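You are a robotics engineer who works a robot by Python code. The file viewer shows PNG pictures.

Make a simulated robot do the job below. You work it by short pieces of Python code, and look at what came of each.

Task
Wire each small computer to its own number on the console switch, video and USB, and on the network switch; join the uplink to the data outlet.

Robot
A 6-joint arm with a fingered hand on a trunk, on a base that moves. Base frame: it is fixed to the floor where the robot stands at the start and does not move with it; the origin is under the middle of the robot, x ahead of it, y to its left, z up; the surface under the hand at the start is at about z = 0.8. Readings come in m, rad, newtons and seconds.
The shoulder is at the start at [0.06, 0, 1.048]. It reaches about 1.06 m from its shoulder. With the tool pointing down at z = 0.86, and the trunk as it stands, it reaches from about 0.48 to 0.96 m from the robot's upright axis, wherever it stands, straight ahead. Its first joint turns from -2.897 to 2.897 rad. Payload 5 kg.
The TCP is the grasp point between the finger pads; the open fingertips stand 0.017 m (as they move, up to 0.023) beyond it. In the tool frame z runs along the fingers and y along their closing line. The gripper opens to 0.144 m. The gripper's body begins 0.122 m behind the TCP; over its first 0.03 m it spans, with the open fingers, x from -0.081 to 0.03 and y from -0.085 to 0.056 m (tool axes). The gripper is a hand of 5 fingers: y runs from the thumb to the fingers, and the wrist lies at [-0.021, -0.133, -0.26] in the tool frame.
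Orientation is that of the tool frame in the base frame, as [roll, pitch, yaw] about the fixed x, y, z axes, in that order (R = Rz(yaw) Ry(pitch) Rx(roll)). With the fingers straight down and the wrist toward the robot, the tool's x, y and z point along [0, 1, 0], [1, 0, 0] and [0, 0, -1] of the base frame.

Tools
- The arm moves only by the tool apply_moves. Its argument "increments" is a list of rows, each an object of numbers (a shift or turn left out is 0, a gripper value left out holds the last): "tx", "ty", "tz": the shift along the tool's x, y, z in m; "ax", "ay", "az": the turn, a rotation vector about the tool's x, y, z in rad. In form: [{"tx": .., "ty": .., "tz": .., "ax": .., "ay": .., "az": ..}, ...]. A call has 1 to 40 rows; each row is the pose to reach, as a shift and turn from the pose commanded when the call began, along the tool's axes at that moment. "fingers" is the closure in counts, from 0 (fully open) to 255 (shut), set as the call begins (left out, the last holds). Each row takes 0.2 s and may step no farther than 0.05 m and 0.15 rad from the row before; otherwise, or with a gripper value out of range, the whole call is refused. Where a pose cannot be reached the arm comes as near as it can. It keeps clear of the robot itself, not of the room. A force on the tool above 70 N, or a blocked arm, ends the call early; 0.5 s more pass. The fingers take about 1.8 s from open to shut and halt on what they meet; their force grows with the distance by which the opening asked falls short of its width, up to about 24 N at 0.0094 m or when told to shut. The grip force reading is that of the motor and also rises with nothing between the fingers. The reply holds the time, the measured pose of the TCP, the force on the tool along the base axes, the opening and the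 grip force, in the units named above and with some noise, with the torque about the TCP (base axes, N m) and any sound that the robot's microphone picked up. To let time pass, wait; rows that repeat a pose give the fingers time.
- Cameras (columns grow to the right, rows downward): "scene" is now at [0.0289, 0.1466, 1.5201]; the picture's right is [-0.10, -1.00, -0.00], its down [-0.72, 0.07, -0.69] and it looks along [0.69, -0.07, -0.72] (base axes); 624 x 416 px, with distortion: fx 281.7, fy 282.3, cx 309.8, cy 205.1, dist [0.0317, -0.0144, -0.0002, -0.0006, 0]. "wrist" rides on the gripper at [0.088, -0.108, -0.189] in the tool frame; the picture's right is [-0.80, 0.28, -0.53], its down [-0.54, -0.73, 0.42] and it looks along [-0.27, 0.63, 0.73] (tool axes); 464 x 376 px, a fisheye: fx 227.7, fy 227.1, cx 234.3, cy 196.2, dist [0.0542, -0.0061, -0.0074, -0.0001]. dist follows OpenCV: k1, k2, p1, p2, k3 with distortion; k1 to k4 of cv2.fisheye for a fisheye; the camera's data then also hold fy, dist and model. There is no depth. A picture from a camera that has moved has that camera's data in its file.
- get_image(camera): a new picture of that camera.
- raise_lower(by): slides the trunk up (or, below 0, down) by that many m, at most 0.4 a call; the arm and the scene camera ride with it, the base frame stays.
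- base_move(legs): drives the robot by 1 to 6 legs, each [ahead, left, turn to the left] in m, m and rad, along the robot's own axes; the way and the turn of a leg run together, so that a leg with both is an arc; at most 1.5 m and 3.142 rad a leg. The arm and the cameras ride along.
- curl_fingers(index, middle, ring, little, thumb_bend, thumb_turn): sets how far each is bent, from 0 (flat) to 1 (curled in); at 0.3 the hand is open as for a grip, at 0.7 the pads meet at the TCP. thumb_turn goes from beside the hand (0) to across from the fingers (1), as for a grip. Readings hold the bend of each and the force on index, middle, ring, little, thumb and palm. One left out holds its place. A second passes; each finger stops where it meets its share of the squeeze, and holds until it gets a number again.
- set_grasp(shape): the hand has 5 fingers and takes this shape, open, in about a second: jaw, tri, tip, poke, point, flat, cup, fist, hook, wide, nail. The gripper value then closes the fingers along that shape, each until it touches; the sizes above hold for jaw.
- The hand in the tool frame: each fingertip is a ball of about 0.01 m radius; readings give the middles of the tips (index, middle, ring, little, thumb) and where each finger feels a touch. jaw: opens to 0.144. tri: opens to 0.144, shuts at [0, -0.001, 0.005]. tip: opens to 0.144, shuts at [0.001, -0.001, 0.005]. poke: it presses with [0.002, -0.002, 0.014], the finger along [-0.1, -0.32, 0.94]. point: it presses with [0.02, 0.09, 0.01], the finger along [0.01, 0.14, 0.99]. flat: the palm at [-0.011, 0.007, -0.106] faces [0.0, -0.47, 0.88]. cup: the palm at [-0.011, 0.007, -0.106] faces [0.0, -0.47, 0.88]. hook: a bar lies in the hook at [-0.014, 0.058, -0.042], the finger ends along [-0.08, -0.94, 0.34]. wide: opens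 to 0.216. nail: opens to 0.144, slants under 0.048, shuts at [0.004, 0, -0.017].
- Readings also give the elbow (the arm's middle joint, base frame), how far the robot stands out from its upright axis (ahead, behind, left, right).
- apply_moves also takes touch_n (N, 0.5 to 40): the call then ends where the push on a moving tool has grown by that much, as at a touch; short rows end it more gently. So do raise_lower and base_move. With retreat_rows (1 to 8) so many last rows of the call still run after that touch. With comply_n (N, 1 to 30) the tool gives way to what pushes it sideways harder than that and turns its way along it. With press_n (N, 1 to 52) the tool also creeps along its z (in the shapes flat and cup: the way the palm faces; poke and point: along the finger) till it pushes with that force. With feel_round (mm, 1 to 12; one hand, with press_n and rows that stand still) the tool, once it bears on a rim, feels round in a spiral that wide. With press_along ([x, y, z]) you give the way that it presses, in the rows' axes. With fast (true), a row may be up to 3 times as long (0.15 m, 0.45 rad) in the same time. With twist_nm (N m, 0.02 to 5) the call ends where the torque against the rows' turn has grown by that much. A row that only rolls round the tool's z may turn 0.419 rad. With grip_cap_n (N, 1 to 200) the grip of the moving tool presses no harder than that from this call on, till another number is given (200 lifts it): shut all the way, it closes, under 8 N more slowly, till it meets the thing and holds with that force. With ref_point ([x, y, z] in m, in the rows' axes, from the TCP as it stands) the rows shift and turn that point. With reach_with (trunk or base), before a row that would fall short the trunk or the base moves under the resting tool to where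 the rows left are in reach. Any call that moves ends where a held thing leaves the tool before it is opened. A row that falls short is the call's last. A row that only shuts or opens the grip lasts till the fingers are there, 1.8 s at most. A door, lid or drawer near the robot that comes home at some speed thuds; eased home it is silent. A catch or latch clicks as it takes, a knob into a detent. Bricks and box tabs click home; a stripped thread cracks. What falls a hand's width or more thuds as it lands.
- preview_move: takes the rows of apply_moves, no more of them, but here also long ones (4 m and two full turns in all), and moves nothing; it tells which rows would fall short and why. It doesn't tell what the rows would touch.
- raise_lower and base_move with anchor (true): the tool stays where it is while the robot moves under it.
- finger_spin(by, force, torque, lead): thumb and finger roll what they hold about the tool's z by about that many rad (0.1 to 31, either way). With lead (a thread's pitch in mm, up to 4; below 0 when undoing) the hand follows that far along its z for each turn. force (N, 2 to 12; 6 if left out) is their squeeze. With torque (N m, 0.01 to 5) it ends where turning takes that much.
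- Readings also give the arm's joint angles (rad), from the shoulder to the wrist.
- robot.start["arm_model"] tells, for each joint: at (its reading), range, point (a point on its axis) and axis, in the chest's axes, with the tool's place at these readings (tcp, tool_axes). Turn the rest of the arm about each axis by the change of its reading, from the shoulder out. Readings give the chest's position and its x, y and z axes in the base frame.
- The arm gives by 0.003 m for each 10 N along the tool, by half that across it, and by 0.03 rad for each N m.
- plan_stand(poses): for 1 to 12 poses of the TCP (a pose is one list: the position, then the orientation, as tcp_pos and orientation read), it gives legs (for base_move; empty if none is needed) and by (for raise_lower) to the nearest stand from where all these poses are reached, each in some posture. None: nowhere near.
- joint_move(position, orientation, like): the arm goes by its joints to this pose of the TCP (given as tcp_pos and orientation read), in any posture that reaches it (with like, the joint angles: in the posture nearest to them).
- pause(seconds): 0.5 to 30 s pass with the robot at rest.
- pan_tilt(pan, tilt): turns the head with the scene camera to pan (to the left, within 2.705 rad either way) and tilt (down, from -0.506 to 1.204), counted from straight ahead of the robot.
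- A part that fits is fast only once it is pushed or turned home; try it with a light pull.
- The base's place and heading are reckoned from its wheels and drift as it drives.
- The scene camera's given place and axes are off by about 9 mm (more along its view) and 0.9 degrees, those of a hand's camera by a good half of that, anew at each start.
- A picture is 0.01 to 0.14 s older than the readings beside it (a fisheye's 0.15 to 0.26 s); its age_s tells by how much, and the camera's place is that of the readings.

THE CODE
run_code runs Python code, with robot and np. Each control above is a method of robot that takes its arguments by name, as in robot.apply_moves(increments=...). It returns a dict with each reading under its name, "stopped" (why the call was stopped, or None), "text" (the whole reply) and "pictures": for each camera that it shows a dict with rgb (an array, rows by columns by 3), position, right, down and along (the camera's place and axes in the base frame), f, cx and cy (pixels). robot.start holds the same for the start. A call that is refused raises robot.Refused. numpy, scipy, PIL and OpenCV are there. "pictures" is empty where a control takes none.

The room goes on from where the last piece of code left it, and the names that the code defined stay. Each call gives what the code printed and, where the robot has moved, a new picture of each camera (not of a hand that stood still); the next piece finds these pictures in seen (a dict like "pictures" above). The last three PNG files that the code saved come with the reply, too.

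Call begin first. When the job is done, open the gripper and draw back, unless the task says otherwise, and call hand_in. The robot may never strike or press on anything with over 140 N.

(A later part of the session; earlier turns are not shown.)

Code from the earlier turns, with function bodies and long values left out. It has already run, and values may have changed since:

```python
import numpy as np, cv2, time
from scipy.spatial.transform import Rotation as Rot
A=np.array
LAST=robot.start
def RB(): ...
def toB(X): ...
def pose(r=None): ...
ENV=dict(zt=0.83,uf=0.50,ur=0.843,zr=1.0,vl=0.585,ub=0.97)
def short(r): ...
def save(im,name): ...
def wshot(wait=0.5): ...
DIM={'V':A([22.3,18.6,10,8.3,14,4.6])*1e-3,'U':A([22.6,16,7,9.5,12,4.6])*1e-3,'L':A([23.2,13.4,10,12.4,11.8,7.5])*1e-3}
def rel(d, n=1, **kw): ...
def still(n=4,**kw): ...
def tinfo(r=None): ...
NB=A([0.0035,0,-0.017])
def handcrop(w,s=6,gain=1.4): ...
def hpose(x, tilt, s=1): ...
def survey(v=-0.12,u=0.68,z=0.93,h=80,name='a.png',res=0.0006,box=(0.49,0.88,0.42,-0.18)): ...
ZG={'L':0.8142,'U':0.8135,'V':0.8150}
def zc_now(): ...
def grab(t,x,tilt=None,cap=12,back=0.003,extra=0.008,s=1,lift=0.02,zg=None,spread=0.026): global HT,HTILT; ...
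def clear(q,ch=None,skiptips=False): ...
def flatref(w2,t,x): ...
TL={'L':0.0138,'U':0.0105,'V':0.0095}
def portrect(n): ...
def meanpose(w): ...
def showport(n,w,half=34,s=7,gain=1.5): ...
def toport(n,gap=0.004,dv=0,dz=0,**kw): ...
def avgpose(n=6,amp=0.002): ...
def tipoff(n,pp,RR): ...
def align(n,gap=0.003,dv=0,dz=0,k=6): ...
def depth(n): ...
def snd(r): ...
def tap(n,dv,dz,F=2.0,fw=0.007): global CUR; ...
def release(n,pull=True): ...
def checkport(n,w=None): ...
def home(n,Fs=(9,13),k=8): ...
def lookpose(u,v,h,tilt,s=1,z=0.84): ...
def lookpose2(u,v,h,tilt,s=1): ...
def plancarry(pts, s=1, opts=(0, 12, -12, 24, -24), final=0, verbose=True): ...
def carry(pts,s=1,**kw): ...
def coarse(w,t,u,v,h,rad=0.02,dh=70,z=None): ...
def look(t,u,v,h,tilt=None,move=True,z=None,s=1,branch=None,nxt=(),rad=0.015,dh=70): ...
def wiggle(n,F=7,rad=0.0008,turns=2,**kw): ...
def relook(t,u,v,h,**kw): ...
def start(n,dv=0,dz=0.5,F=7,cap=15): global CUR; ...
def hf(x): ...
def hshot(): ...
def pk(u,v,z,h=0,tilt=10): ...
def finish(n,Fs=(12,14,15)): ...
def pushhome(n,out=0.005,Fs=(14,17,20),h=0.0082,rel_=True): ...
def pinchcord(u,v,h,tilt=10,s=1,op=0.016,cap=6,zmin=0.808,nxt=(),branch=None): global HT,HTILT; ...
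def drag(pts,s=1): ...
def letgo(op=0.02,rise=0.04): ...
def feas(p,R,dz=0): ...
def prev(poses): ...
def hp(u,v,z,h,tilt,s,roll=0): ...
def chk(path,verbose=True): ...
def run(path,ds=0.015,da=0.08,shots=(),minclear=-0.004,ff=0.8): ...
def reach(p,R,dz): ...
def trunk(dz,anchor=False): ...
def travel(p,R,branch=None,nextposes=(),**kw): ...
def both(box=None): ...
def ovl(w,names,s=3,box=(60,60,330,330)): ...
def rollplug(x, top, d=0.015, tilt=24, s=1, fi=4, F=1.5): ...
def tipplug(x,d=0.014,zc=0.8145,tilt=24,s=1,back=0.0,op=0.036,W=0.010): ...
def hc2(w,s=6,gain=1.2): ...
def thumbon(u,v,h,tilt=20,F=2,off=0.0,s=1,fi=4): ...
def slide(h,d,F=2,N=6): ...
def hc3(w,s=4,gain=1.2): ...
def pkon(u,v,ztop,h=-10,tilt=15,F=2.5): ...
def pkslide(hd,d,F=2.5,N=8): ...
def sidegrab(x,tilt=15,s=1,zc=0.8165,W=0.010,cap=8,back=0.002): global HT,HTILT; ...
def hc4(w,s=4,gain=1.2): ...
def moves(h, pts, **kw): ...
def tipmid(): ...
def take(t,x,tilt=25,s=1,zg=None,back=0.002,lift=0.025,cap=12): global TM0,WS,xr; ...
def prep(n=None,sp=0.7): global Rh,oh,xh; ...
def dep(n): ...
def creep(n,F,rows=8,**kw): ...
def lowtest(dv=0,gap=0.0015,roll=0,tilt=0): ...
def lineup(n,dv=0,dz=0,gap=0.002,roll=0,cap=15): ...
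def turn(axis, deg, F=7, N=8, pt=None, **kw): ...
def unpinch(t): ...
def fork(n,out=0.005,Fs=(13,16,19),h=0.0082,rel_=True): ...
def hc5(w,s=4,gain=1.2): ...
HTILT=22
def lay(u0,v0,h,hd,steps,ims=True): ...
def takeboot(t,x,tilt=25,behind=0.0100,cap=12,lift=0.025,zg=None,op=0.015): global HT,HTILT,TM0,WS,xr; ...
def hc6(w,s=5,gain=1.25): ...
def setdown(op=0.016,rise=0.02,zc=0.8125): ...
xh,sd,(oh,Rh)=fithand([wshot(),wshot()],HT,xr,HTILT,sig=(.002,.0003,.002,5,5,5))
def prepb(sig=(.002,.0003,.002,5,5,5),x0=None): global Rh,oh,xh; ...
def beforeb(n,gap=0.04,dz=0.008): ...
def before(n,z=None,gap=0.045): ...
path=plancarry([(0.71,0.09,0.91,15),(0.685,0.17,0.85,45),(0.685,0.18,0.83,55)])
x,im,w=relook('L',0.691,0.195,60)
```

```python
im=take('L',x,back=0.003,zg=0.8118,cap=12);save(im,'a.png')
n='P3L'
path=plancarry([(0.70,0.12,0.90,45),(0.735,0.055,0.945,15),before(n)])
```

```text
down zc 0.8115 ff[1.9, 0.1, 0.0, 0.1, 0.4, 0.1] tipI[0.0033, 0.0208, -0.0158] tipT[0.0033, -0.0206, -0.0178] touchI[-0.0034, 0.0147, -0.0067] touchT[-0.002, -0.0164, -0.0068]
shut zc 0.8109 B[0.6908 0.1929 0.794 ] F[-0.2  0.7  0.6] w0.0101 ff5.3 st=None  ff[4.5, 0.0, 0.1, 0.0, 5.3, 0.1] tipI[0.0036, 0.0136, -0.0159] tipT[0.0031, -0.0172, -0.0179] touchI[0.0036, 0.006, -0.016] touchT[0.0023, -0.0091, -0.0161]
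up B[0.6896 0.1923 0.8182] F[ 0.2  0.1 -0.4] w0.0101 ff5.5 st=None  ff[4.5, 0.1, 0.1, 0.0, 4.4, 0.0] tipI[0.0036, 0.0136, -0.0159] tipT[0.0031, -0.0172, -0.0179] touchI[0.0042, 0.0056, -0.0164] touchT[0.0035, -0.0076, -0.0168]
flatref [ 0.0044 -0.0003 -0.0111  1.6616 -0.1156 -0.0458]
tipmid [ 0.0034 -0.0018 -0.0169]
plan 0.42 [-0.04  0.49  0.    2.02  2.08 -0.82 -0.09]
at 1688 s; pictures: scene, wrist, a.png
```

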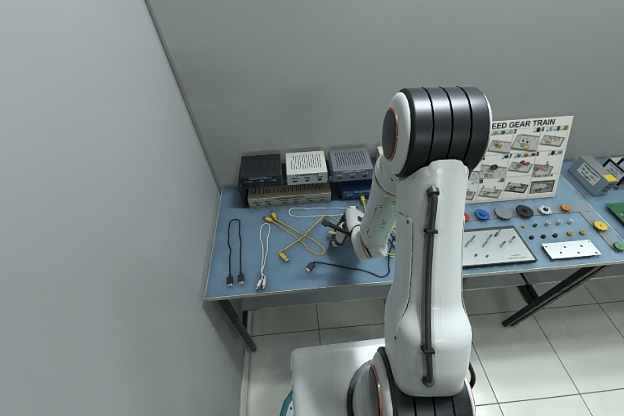

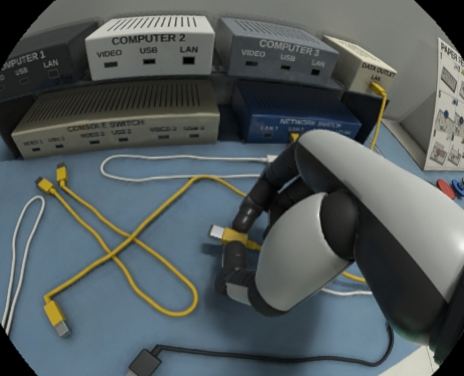

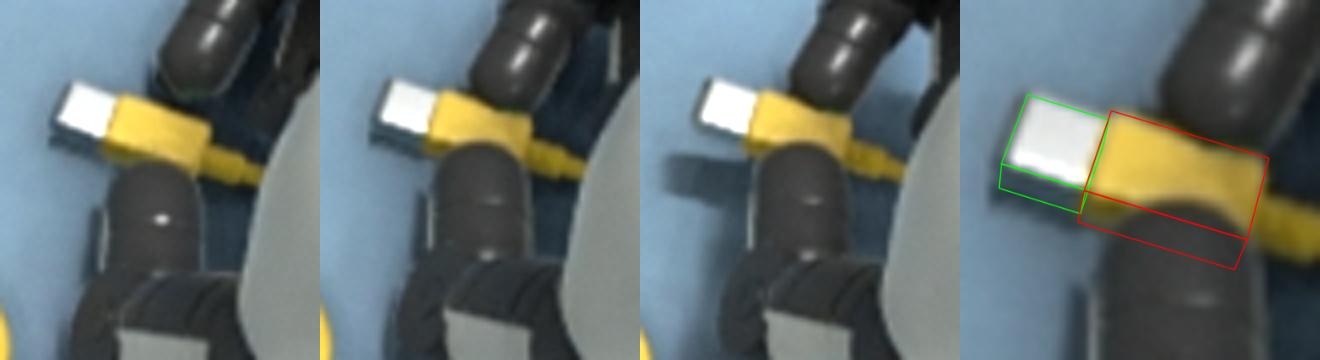

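```python
r=still(6,fingers=255,grip_cap_n=15);print(short(r),tinfo());print(r['text'])
im=prep(n);save(im,'a.png')
```

```text
B[0.6896 0.1923 0.8182] F[ 0.5  0.4 -0.3] w0.0101 ff6.6 st=None  ff[5.5, 0.0, 0.0, 0.0, 5.3, 0.1] tipI[0.0049, 0.0134, -0.0159] tipT[0.0031, -0.0172, -0.0179] touchI[0.0045, 0.0061, -0.0161] touchT[0.0021, -0.0074, -0.0169]
time: 1689.6
tcp_pos: [0.7159, 0.0014, 0.8182]
orientation: [-3.141, -0.439, 0.82]
force: [0.6, 0.3, -0.3]
mean force: [-0.06, 0.0, -0.2]
torque: [0.0, 0.01, 0.01]
width: 0.0101
finger_force: 6.6
shape: nail
bend: [0.74, 1.0, 1.0, 1.0, 0.52, 1.0]
finger forces: [5.5, 0.0, 0.0, 0.0, 5.3, 0.1]
fingertips: [[0.0049, 0.0134, -0.0159], [-0.0125, -0.004, -0.0834], [-0.0358, -0.0062, -0.0928], [-0.0518, -0.0069, -0.1002], [0.0031, -0.0172, -0.0179]]
touch: [[0.0045, 0.0061, -0.0161], -, -, -, [0.0021, -0.0074, -0.0169]]
joint angles: [0.096, 0.569, 0.0, 2.398, 0.038, -0.684, 0.873]
elbow: [0.4275, 0.0301, 1.4457]
joints allow a turn about the tool's z of: [0.524, -4.189]
trunk travel left (down, up): [-0.576, 0.014]
robot x, y, heading: [0.1599, 0.1248, -0.253]
stands out: [0.635, 0.319, 0.319, 0.319]
chest position: [0.1606, 0.1267, 1.1658]
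chest axes: [[0.9682, -0.25, -0.001], [0.25, 0.9682, -0.0003], [0.001, 0.0, 1.0]]
head pan, tilt: [-0.101, 0.85]
hand [ 0.0049 -0.0011 -0.0121 -0.6036 -0.9741  0.1291] ref [ 0.0044 -0.0003 -0.0111  1.6616 -0.1156 -0.0458] ff[5.4, 0.0, 0.0, 0.1, 5.3, 0.0] tipI[0.0049, 0.0134, -0.0159] tipT[0.0031, -0.0172, -0.0179] touchI[0.0035, 0.0053, -0.0162] touchT[0.0034, -0.0076, -0.0169]
at 1691 s; pictures: scene, wrist, a.png
```

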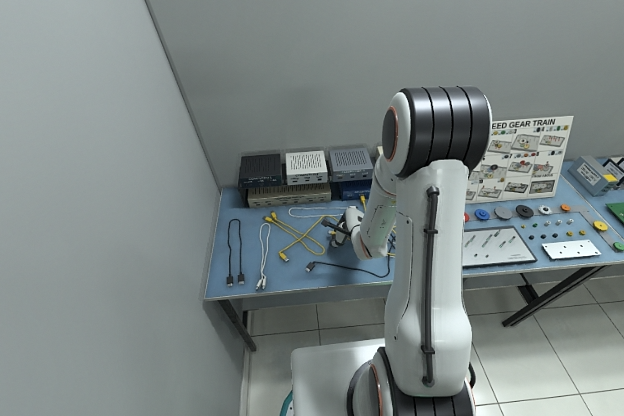

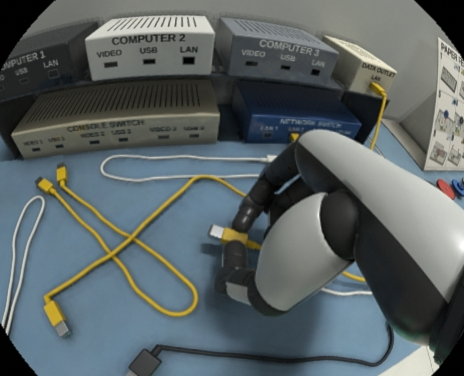

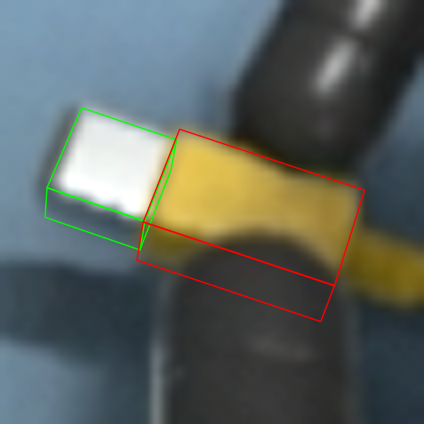

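```python
run(path,shots=(0,1,2))
```

```text
0 B[0.7034 0.1237 0.8841] F[ 0.4 -0.1 -0.3] w0.0094 ff7.0 st=None  6.1 []
1 B[0.7393 0.0557 0.9287] F[ 0.4 -0.6  0.2] w0.0077 ff6.7 st=None  12.5 []
2 B[0.7841 0.0616 0.926 ] F[ 0.1 -0.2 -0.7] w0.0077 ff6.7 st=None  9.0 []
at 1697 s; pictures: scene, wrist, a.png
```

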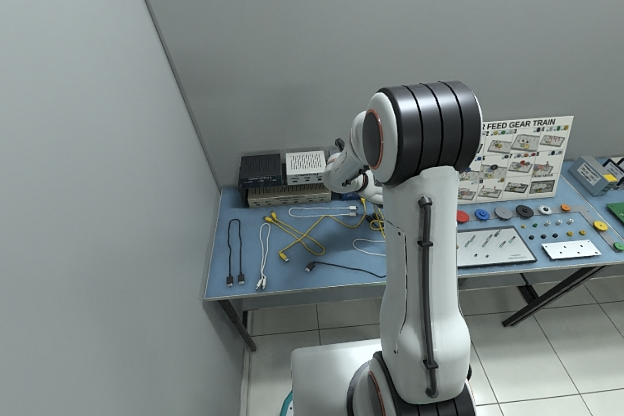

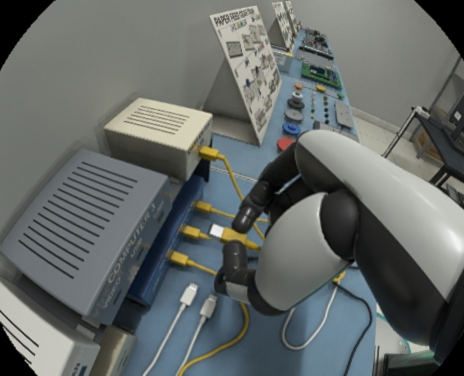

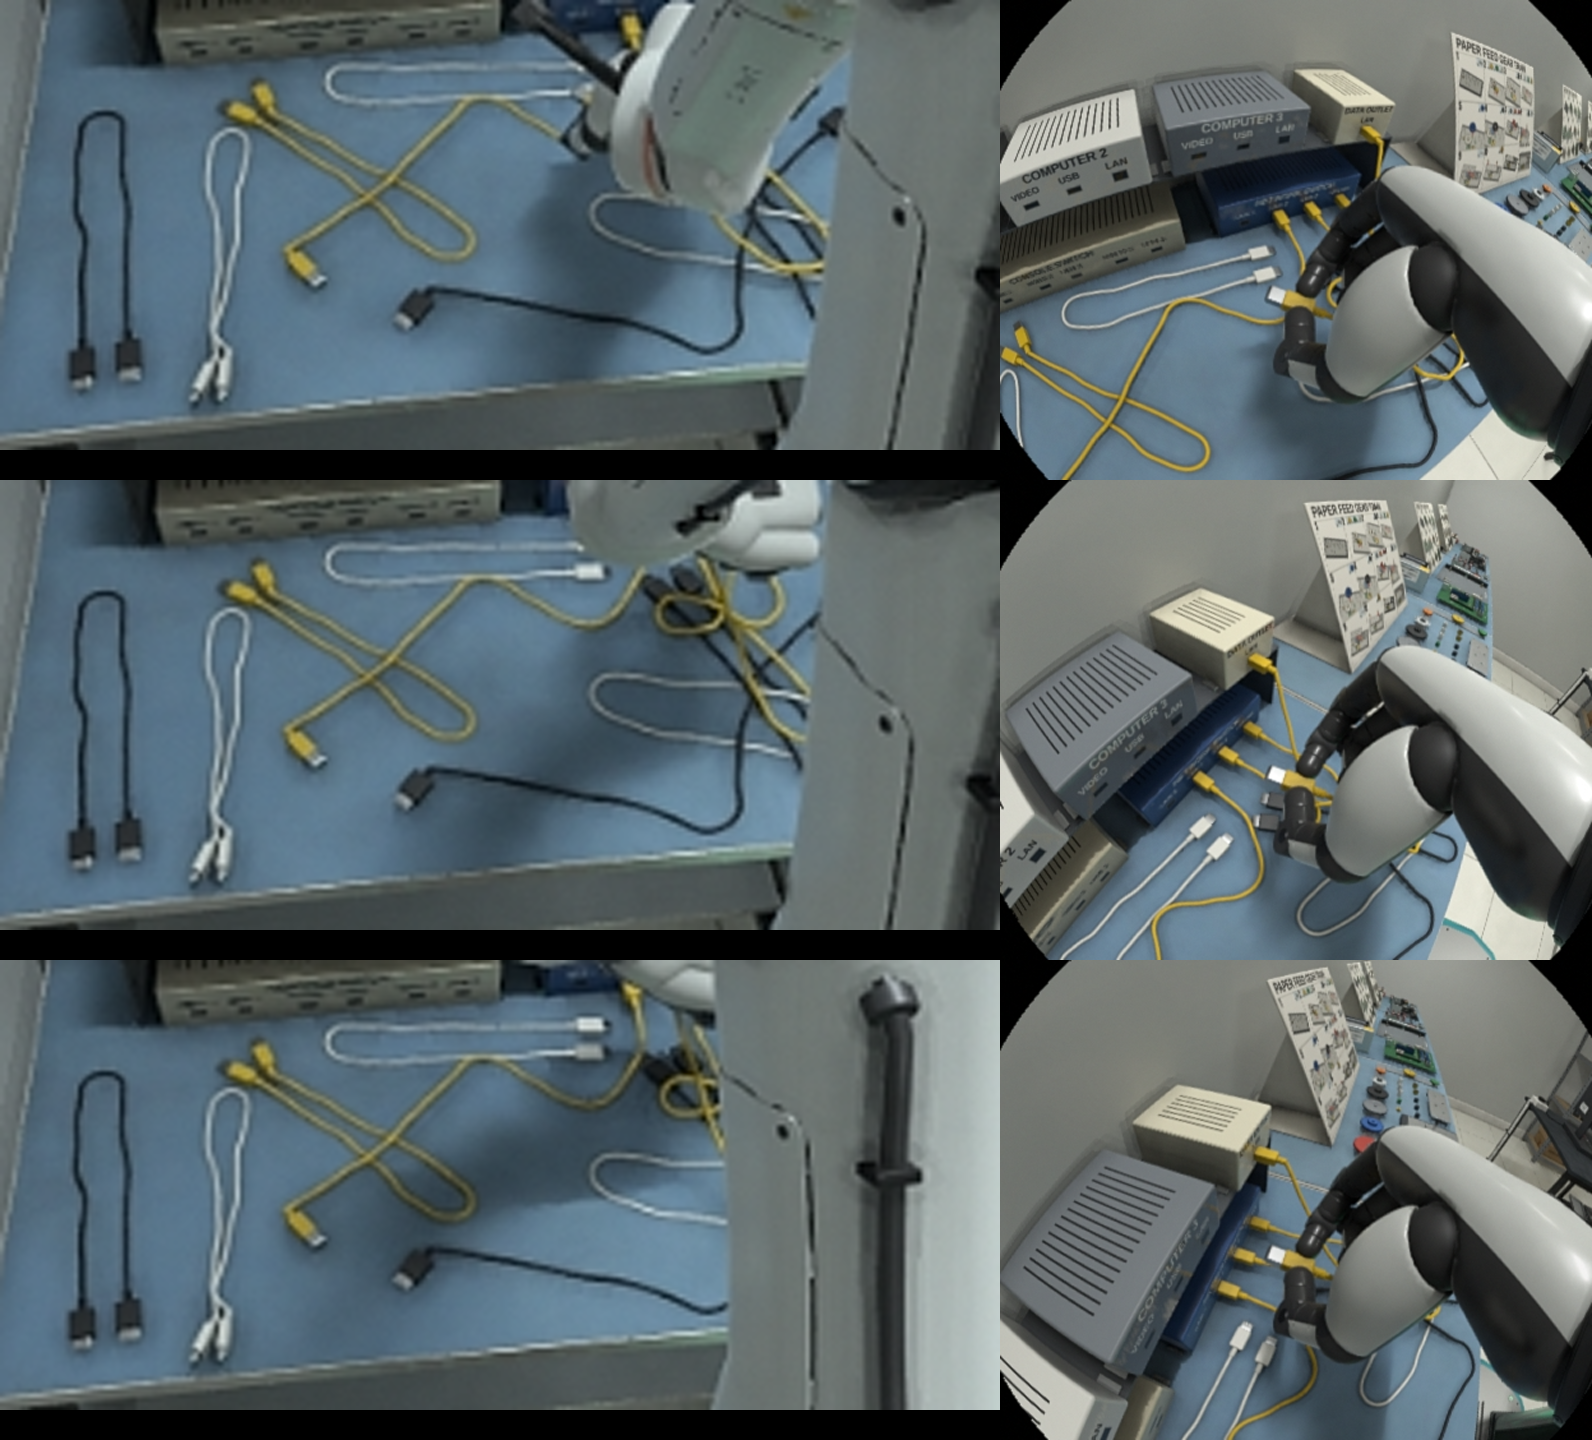

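```python
im1=prep(n);toport(n,0.015);im2=prep(n);w=wshot();im3=checkport(n,w)
print(depth(n))
H=420
save(np.hstack([cv2.resize(i,(H,H)) for i in (im1,im2,im3)]),'a.png')
```

```text
hand [ 0.005  -0.0007 -0.0116 -1.5752 -0.6995  0.1526] ref [ 0.0044 -0.0003 -0.0111  1.6616 -0.1156 -0.0458] ff[6.1, 0.0, 0.0, 0.0, 6.0, 0.0] tipI[0.0051, 0.0142, -0.016] tipT[0.004, -0.0171, -0.0176] touchI[0.0039, 0.0058, -0.0157] touchT[0.0043, -0.0082, -0.0167]
hand [ 0.0048  0.0001 -0.0105 -2.8315 -1.1497  0.1088] ref [ 0.0044 -0.0003 -0.0111  1.6616 -0.1156 -0.0458] ff[6.2, 0.0, 0.1, 0.1, 6.1, 0.1] tipI[0.0051, 0.0143, -0.0156] tipT[0.0034, -0.0157, -0.017] touchI[0.0037, 0.0067, -0.0156] touchT[0.0043, -0.008, -0.0172]
[-14.4122  -0.4479  -4.4965]
at 1701 s; pictures: scene, wrist, a.png
```

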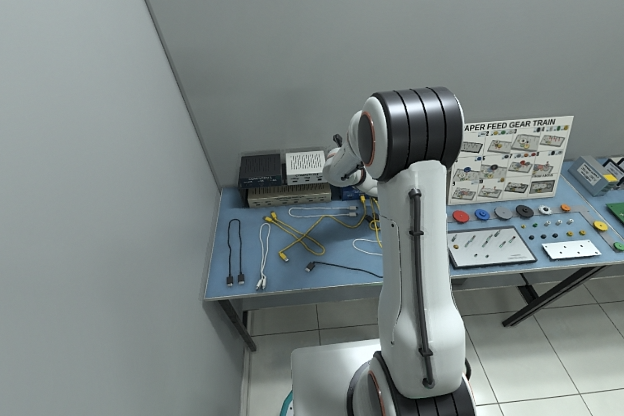

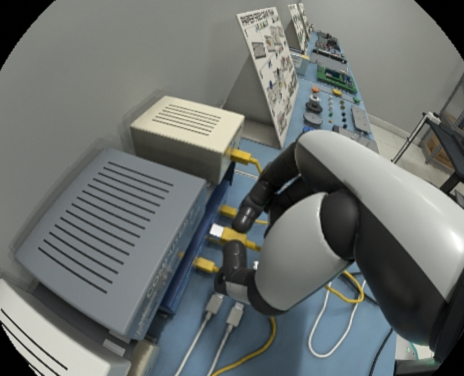

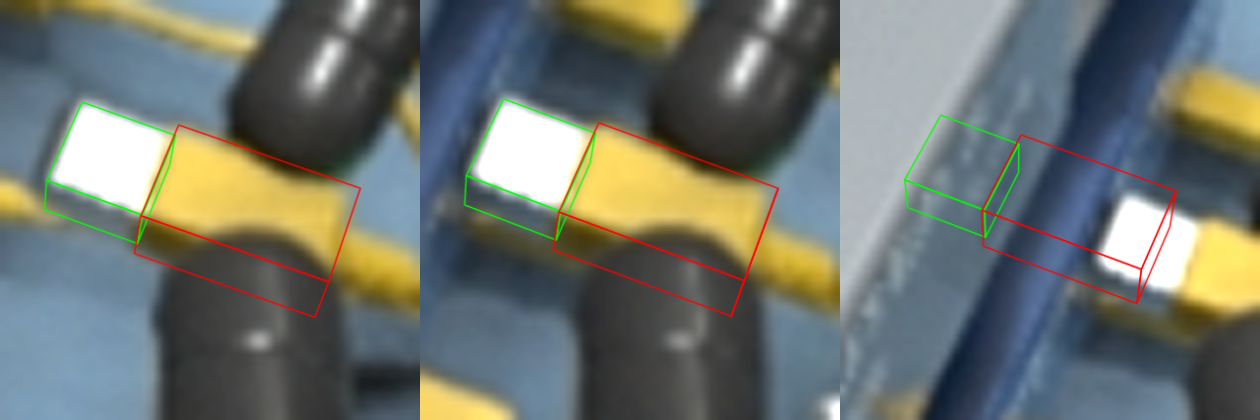

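```python
im1=prep(n);lineup(n,0,0);print(depth(n));d,w,r=creep(n,3)
save(np.hstack([cv2.resize(i,(H,H)) for i in (im1,checkport(n,w))]),'a.png')
```

```text
hand [ 0.0048  0.0001 -0.0104 -2.6231 -0.9354  0.1184] ref [ 0.0044 -0.0003 -0.0111  1.6616 -0.1156 -0.0458] ff[6.2, 0.0, 0.0, 0.0, 6.1, 0.0] tipI[0.0051, 0.0143, -0.0156] tipT[0.0034, -0.0157, -0.017] touchI[0.0038, 0.006, -0.0158] touchT[0.004, -0.0079, -0.0165]
align corr mm [ 2.4  0.9 -1.8]
[-1.2205 -0.0278  0.5487]
creep 3 N depth [ 1.  -0.7 -0.3] F [-3.8  0.3  0. ] ff[13.3, 0.0, 0.0, 0.0, 13.9, 0.0] tipI[0.0039, 0.0126, -0.0156] tipT[0.0039, -0.0159, -0.0179] touchI[0.0022, 0.0061, -0.0128] touchT[0.0023, -0.0085, -0.0145] []
at 1709 s; pictures: scene, wrist, a.png
```

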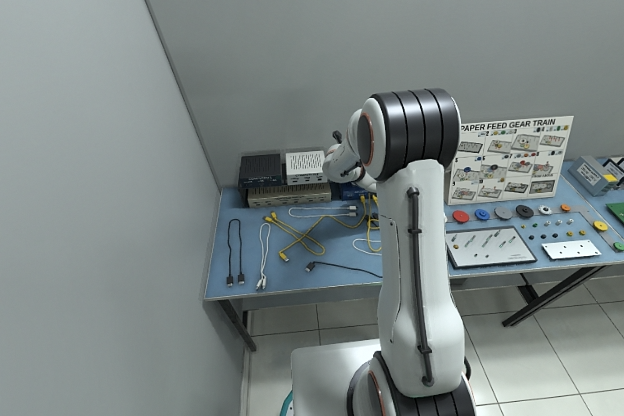

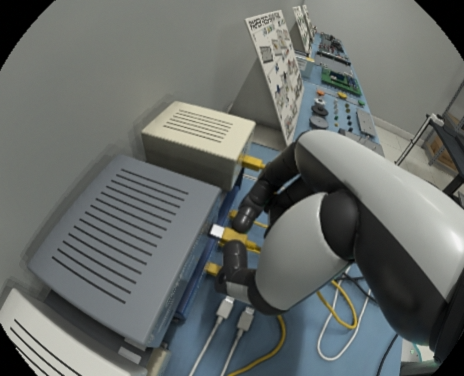

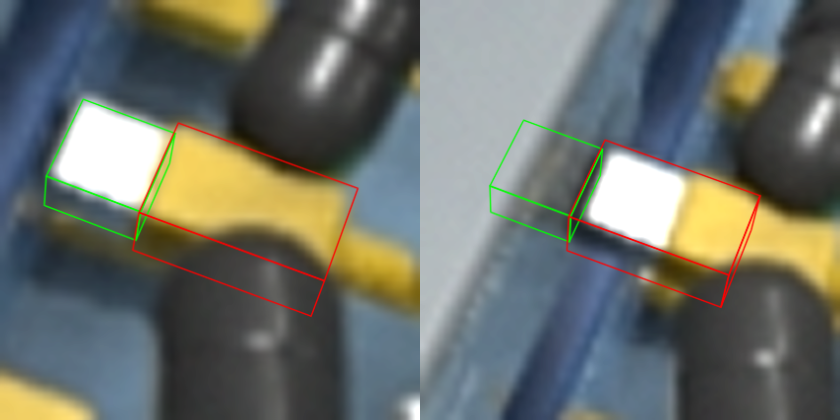

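```python
im1=prep(n);d,w=dep(n);print(d, np.round(toB(A(LAST['mean force'])),1),LAST['torque'])
save(np.hstack([cv2.resize(i,(H,H)) for i in (im1,checkport(n,w),handcrop(w,4))]),'a.png')
```

```text
hand [ 0.0043 -0.0009 -0.0118 -4.4189 -1.5597  0.1657] ref [ 0.0044 -0.0003 -0.0111  1.6616 -0.1156 -0.0458] ff[13.3, 0.1, 0.1, 0.0, 14.0, 0.1] tipI[0.0039, 0.0126, -0.0156] tipT[0.0039, -0.0159, -0.0179] touchI[0.002, 0.0058, -0.012] touchT[0.0017, -0.008, -0.015]
[-0.0325 -0.6023  0.3566] [-3.2  0.2  0. ] [0.02, -0.05, 0.01]
at 1710 s; pictures: scene, wrist, a.png
```

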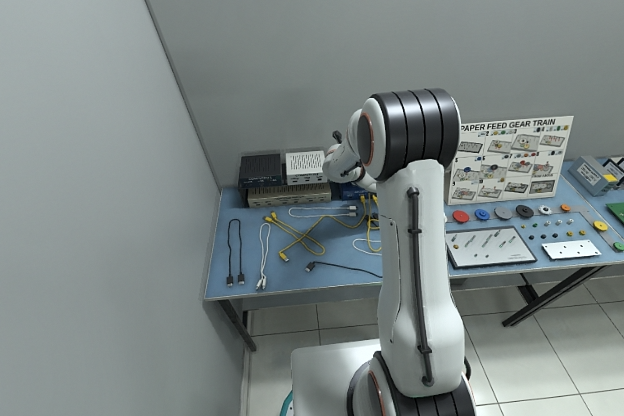

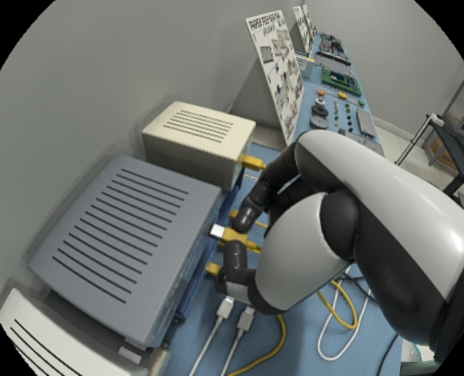

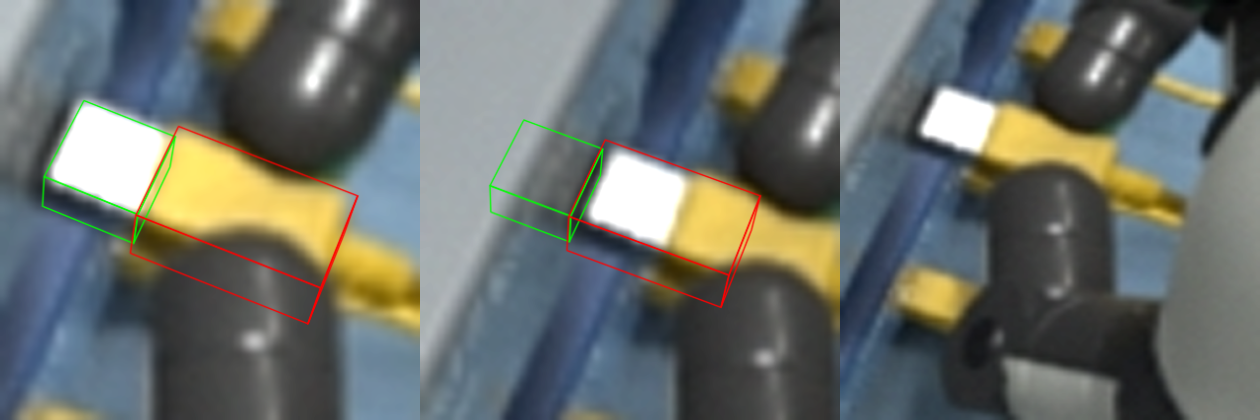

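```python
rel([-0.004,0,0],n=3);still(3);print(tinfo())
im1=prep(n,sp=6);print(depth(n));im2=prep(n);print(depth(n))
save(np.hstack([cv2.resize(i,(H,H)) for i in (im1,im2,checkport(n))]),'a.png')
```

```text
ff[6.2, 0.0, 0.0, 0.0, 6.2, 0.1] tipI[0.0048, 0.0142, -0.0161] tipT[0.0045, -0.017, -0.0164] touchI[0.0042, 0.0052, -0.0147] touchT[0.0048, -0.0076, -0.0159]
hand [ 0.005  -0.0006 -0.0109 -5.3962 -1.5564 -0.0831] ref [ 0.0044 -0.0003 -0.0111  1.6616 -0.1156 -0.0458] ff[6.2, 0.1, 0.0, 0.0, 6.2, 0.0] tipI[0.0048, 0.0142, -0.0161] tipT[0.0045, -0.017, -0.0164] touchI[0.0039, 0.0063, -0.0146] touchT[0.0035, -0.0083, -0.0163]
[-1.7509 -0.0842  0.4607]
hand [ 0.0048 -0.0006 -0.0108 -4.189  -0.8086 -0.027 ] ref [ 0.0044 -0.0003 -0.0111  1.6616 -0.1156 -0.0458] ff[6.5, 0.1, 0.0, 0.1, 6.5, 0.1] tipI[0.0048, 0.0142, -0.0161] tipT[0.0045, -0.017, -0.0164] touchI[0.0041, 0.0058, -0.0146] touchT[0.0031, -0.0079, -0.0164]
[-1.9377  0.4412  0.6081]
at 1714 s; pictures: scene, wrist, a.png
```

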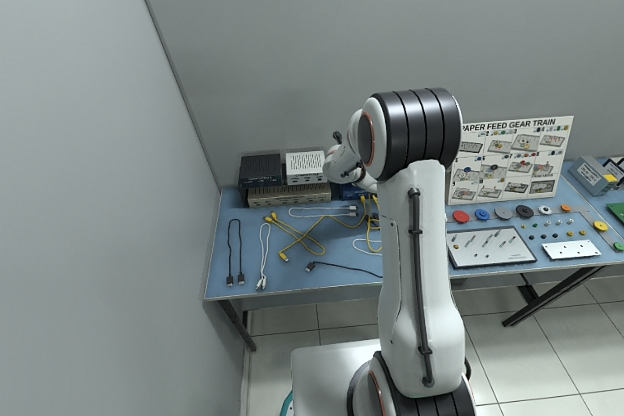

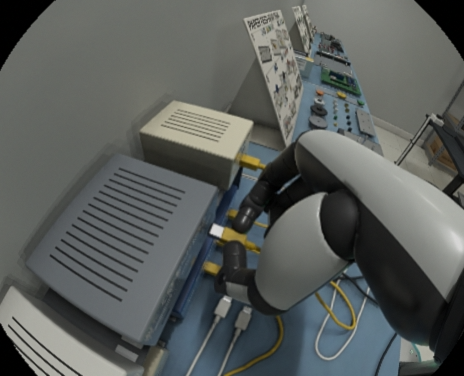

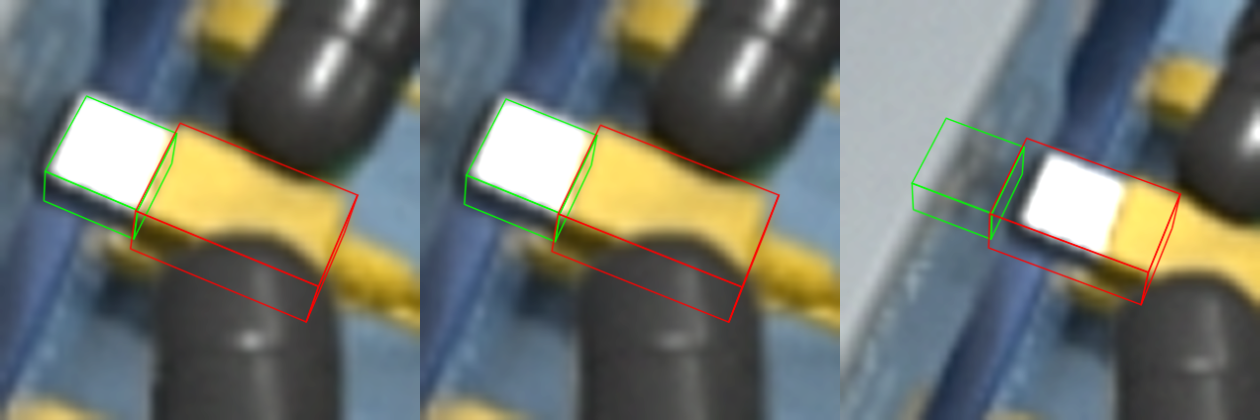

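```python
def taps(n,offs,F=3,roll=0,need=2.0):
    for dv,dz in offs:
        lineup(n,dv,dz,roll=roll);d,w,r=creep(n,F)
        if d[0]>need: return True,w
        rel([-0.004,0,0],n=3);still(2);prep(n)
    return False,w
ok,w=taps(n,[(0,0),(-0.8,-1.3),(0.8,1.3)])
save(np.hstack([cv2.resize(i,(H,H)) for i in (checkport(n,w),handcrop(w,4))]),'a.png')
```

```text
align corr mm [3.4 0.5 0.1]
creep 3 N depth [ 2.  -0.3 -0.4] F [-3.4 -0.7  0.3] ff[12.9, 0.0, 0.1, 0.0, 12.3, 0.1] tipI[0.004, 0.0135, -0.0164] tipT[0.0029, -0.0161, -0.0182] touchI[0.0012, 0.0059, -0.0121] touchT[0.0017, -0.0074, -0.015] []
hand [ 0.005  -0.0012 -0.0115 -4.5765 -0.8607  0.1089] ref [ 0.0044 -0.0003 -0.0111  1.6616 -0.1156 -0.0458] ff[6.0, 0.0, 0.0, 0.1, 5.9, 0.1] tipI[0.0052, 0.0134, -0.0161] tipT[0.004, -0.0173, -0.018] touchI[0.0049, 0.0064, -0.0166] touchT[0.0033, -0.0078, -0.0171]
align corr mm [ 2.1 -1.6  0.6]
creep 3 N depth [ 3.9 -2.  -1.5] F [-2.7 -0.6 -0.4] ff[13.3, 0.0, 0.0, 0.1, 12.7, 0.0] tipI[0.0052, 0.0134, -0.0161] tipT[0.003, -0.0163, -0.0177] touchI[0.0035, 0.0062, -0.0138] touchT[0.002, -0.0075, -0.0152] []
at 1731 s; pictures: scene, wrist, a.png
```

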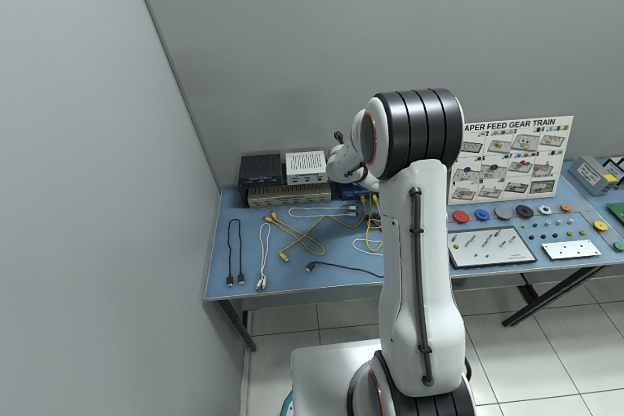

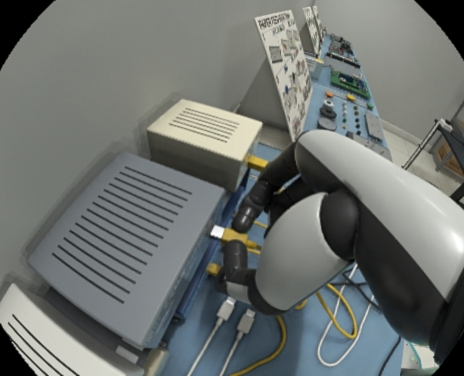

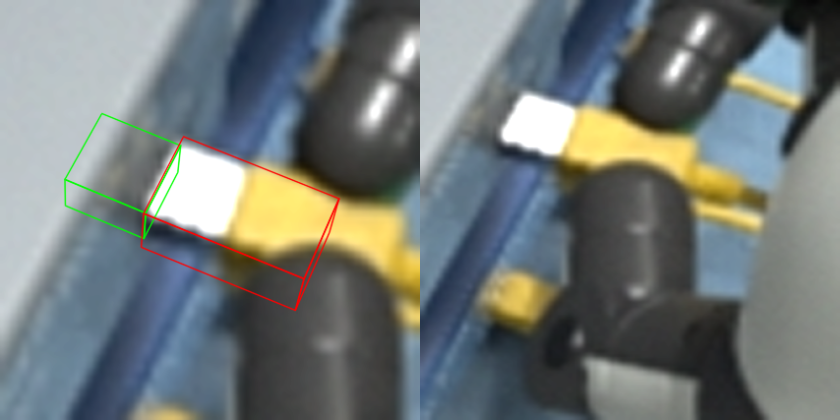

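```python
d,w1,r=creep(n,5,comply_n=1);d,w2,r=creep(n,7,comply_n=1)
save(np.hstack([cv2.resize(i,(H,H)) for i in (checkport(n,w1),checkport(n,w2),handcrop(w2,4))]),'a.png')
```

```text
creep 5 N depth [ 4.  -1.2 -2. ] F [-4.4 -0.5  0.2] ff[13.7, 0.0, 0.1, 0.0, 13.3, 0.1] tipI[0.0052, 0.0134, -0.0161] tipT[0.003, -0.0163, -0.0177] touchI[0.0016, 0.0061, -0.013] touchT[0.0025, -0.0083, -0.0154] []
creep 7 N depth [ 4.5 -1.5 -2. ] F [-5.9 -0.5  0. ] ff[13.7, 0.1, 0.1, 0.0, 13.8, 0.1] tipI[0.0052, 0.0134, -0.0161] tipT[0.003, -0.0163, -0.0177] touchI[0.002, 0.0062, -0.0124] touchT[0.0023, -0.0082, -0.0164] []
at 1736 s; pictures: scene, wrist, a.png
```

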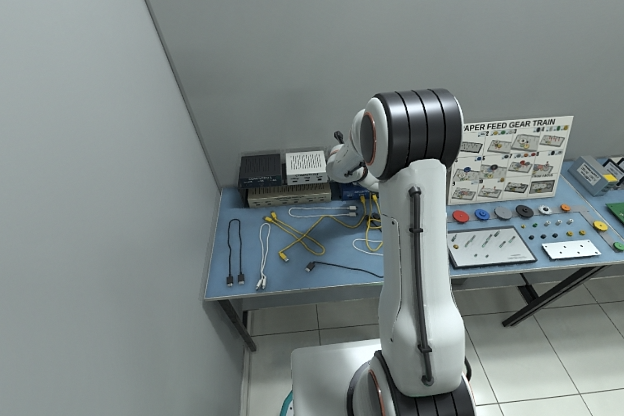

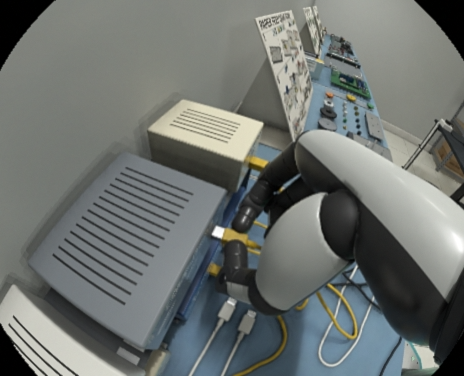

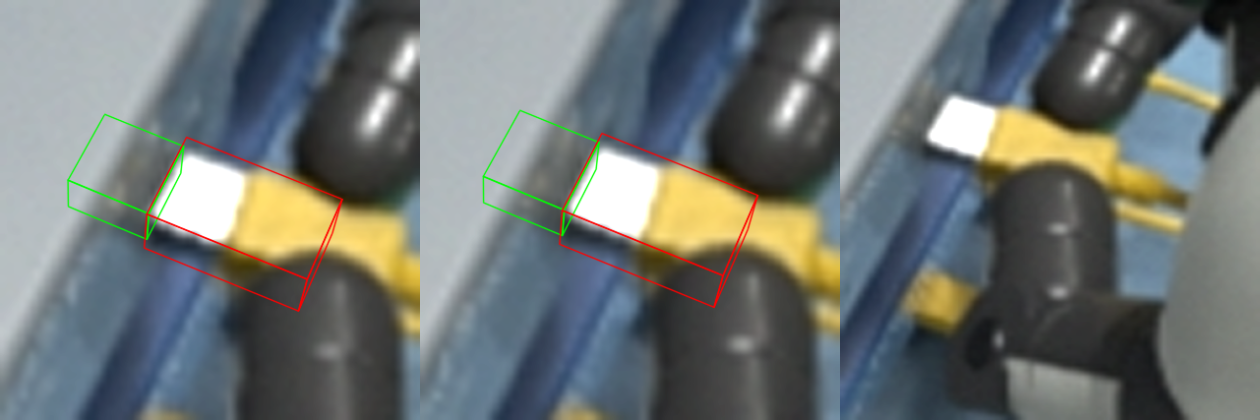

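```python
im1=prep(n,sp=6);p,R=pose();Rw=RB().T@R@Rh;print('world ypr',Rot.from_matrix(Rw).as_euler('ZYX',degrees=True),depth(n))
im2=prep(n);Rw=RB().T@R@Rh;print('world ypr',Rot.from_matrix(Rw).as_euler('ZYX',degrees=True),depth(n))
print(np.round(toB(A(LAST['mean force'])),2),toB(A(LAST['torque'])))
save(np.hstack([cv2.resize(i,(H,H)) for i in (im1,im2)]),'a.png')
```

```text
hand [  0.003   -0.0007  -0.012   -7.9211 -14.1529  -0.1539] ref [ 0.0044 -0.0003 -0.0111  1.6616 -0.1156 -0.0458] ff[13.6, 0.0, 0.0, 0.0, 13.8, 0.0] tipI[0.0052, 0.0134, -0.0161] tipT[0.003, -0.0163, -0.0177] touchI[0.0022, 0.0063, -0.0129] touchT[0.0014, -0.009, -0.0164]
world ypr [-3.5083 13.0977  0.0285] [ 2.1764 -4.5739 -8.8789]
hand [ 0.0024 -0.0007 -0.0118 -1.2658 -0.7873  0.0602] ref [ 0.0044 -0.0003 -0.0111  1.6616 -0.1156 -0.0458] ff[13.6, 0.0, 0.1, 0.1, 13.8, 0.0] tipI[0.0052, 0.0134, -0.0161] tipT[0.003, -0.0163, -0.0177] touchI[0.0019, 0.0056, -0.0127] touchT[0.0019, -0.0083, -0.0159]
world ypr [ 3.1043 -0.2813  0.1143] [ 2.3515 -1.7388 -3.4574]
[-6.46 -0.49  0.07] [ 0.0021 -0.0824  0.01  ]
at 1738 s; pictures: scene, wrist, a.png
```

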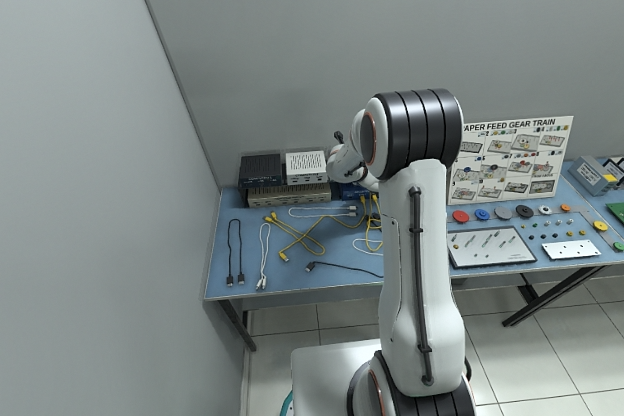

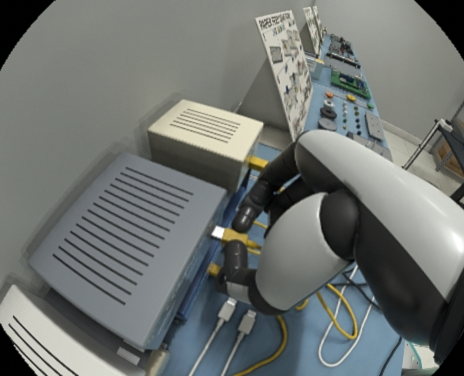

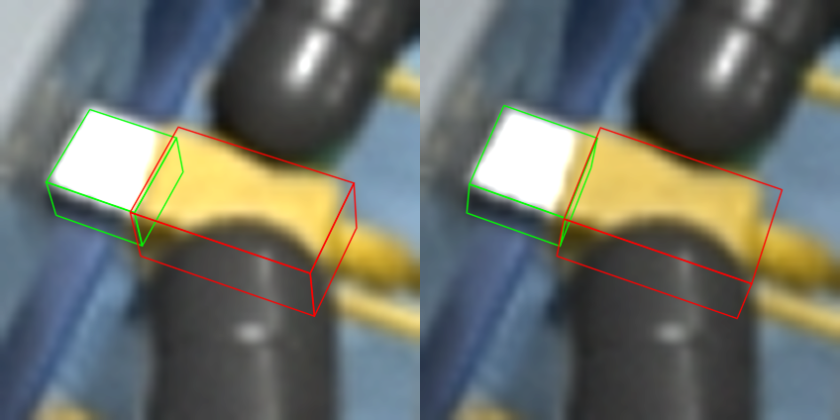

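```python
xh=np.r_[0.0045,-0.0008,-0.0113,-2.5,-0.5,0];c,Rh=hpose(xh,HTILT,1);oh=c+Rh[:,0]*DIM[HT][0]/2;print(depth(n))
d,w1,r=turn(0,-2.5,6)
save(np.hstack([cv2.resize(i,(H,H)) for i in (checkport(n,w1),handcrop(w1,4))]),'a.png')
```

```text
[ 4.507  -2.0154 -2.865 ]
turn 0 -2.5 depth [ 6.5 -1.1 -1.4] F [-5.7 -1.2  0.4] ff[14.5, 0.0, 0.0, 0.0, 14.6, 0.0] tipI[0.0052, 0.0134, -0.0161] tipT[0.0024, -0.016, -0.0191] touchI[0.0034, 0.0069, -0.0138] touchT[0.001, -0.0071, -0.0123] []
at 1741 s; pictures: scene, wrist, a.png
```

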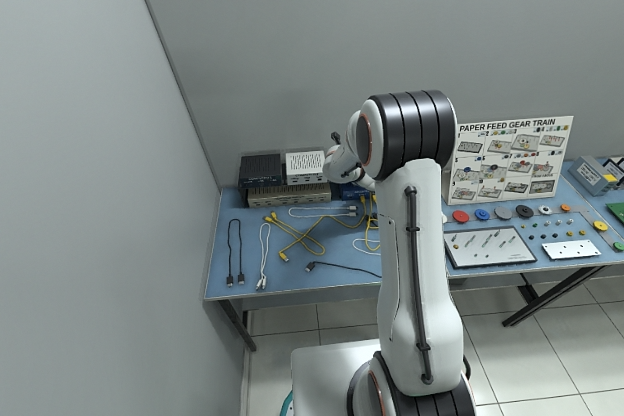

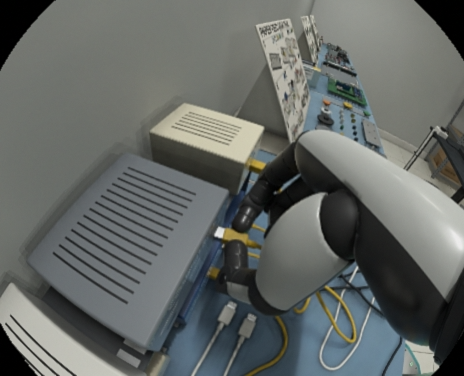

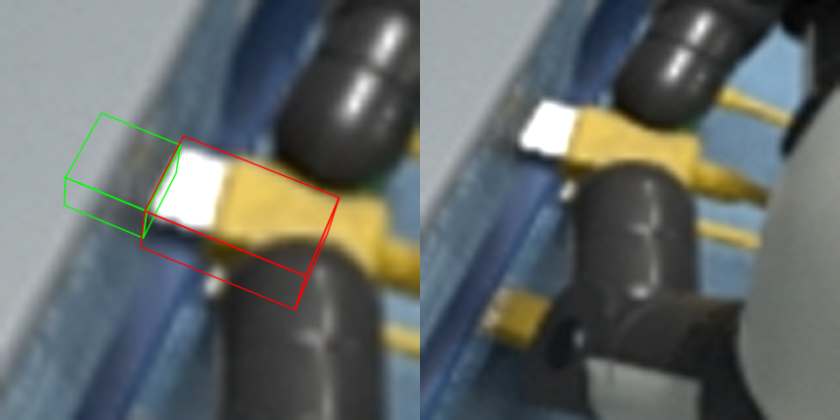

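```python
def wrench():
    r=still(5);F=toB(A(r['mean force']));T=np.mean([toB(A(still(1)['torque'])) for i in range(3)],0);p,R=pose();rt=RB().T@(R@(oh+Rh[:,0]*TL[HT]))
    print('F',np.round(F,2),'torque about tip Nmm',np.round((T-np.cross(rt,F))*1000),'rt',np.round(rt,4))
wrench()
d,w1,r=turn(2,-2.5,7)
d,w2,r=turn(1,-2.5,7)
save(np.hstack([cv2.resize(i,(H,H)) for i in (checkport(n,w1),checkport(n,w2),handcrop(w2,4))]),'a.png')
```

```text
F [-6.39 -0.9   0.62] torque about tip Nmm [46. 19. 13.] rt [0.0245 0.002  0.0122]
turn 2 -2.5 depth [ 6.9 -2.  -1.4] F [-7.  -2.9 -0.1] ff[15.0, 0.0, 0.0, 0.0, 13.2, 0.0] tipI[0.0052, 0.0134, -0.0161] tipT[0.0024, -0.016, -0.0191] touchI[0.0038, 0.0059, -0.0144] touchT[0.0014, -0.0069, -0.0141] []
turn 1 -2.5 depth [ 7.3 -1.8 -0.7] F [-7.4 -3.1  1.7] ff[15.6, 0.0, 0.0, 0.0, 13.3, 0.1] tipI[0.0052, 0.0134, -0.0161] tipT[0.0024, -0.016, -0.0191] touchI[0.0034, 0.0061, -0.0136] touchT[0.0002, -0.0066, -0.0133] []
at 1748 s; pictures: scene, wrist, a.png
```

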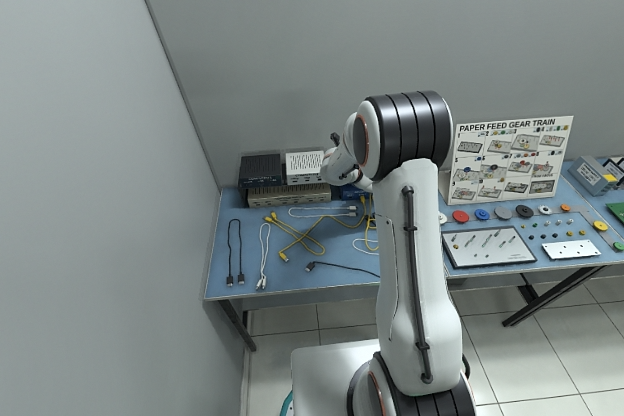

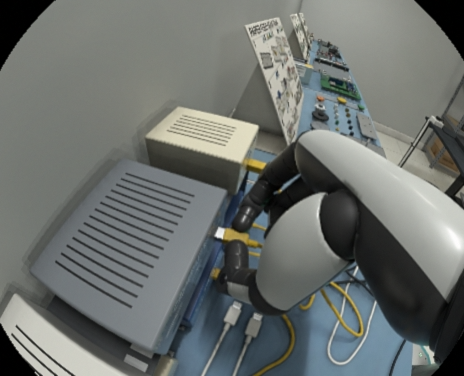

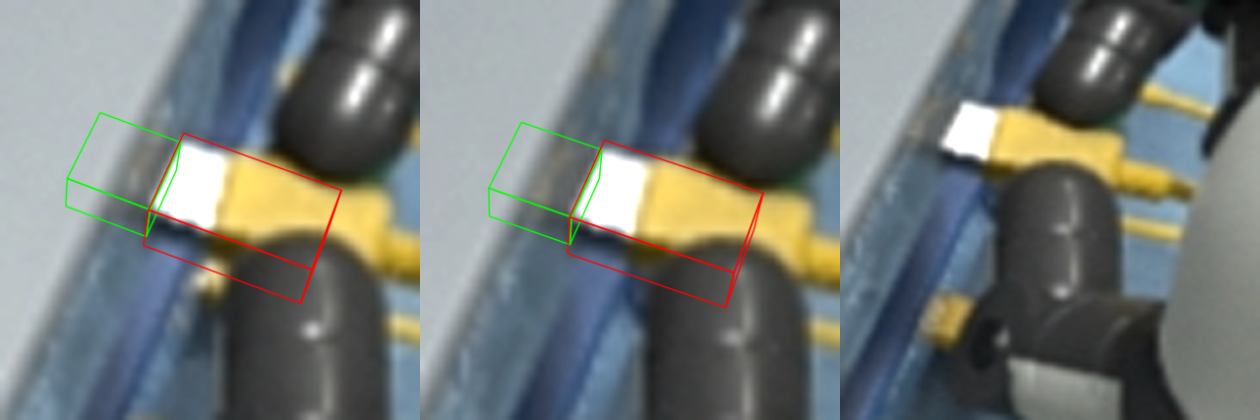

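```python
d,w1,r=turn(2,2.5,7);d,w1,r=turn(1,2.0,7);wrench()
d,w2,r=turn(0,-2,8);wrench()
save(np.hstack([cv2.resize(i,(H,H)) for i in (checkport(n,w1),checkport(n,w2),handcrop(w2,4))]),'a.png')
```

```text
turn 2 2.5 depth [ 7.3 -1.1 -0.8] F [-7.  -0.4  1.4] ff[14.2, 0.1, 0.1, 0.0, 14.8, 0.1] tipI[0.0052, 0.0134, -0.0161] tipT[0.0024, -0.016, -0.0191] touchI[0.0044, 0.0074, -0.0141] touchT[0.0001, -0.007, -0.0133] []
turn 1 2.0 depth [ 7.9 -2.3 -0.9] F [-7.1  0.   0.8] ff[13.4, 0.0, 0.0, 0.1, 14.4, 0.1] tipI[0.0052, 0.0134, -0.0161] tipT[0.0031, -0.0158, -0.0181] touchI[0.0033, 0.0069, -0.0149] touchT[0.0006, -0.0081, -0.0135] []
F [-7.14  0.06  0.96] torque about tip Nmm [74. 40.  3.] rt [0.0243 0.0021 0.0125]
turn 0 -2 depth [ 7.9 -1.5 -1.5] F [-8.1 -0.8  1.7] ff[14.0, 0.0, 0.1, 0.0, 13.9, 0.1] tipI[0.0047, 0.0131, -0.0158] tipT[0.0031, -0.0158, -0.0181] touchI[0.0042, 0.0055, -0.0157] touchT[0.0018, -0.0077, -0.0126] []
F [-7.67 -0.83  1.56] torque about tip Nmm [106.  11.  30.] rt [0.0243 0.0026 0.0124]
at 1760 s; pictures: scene, wrist, a.png
```

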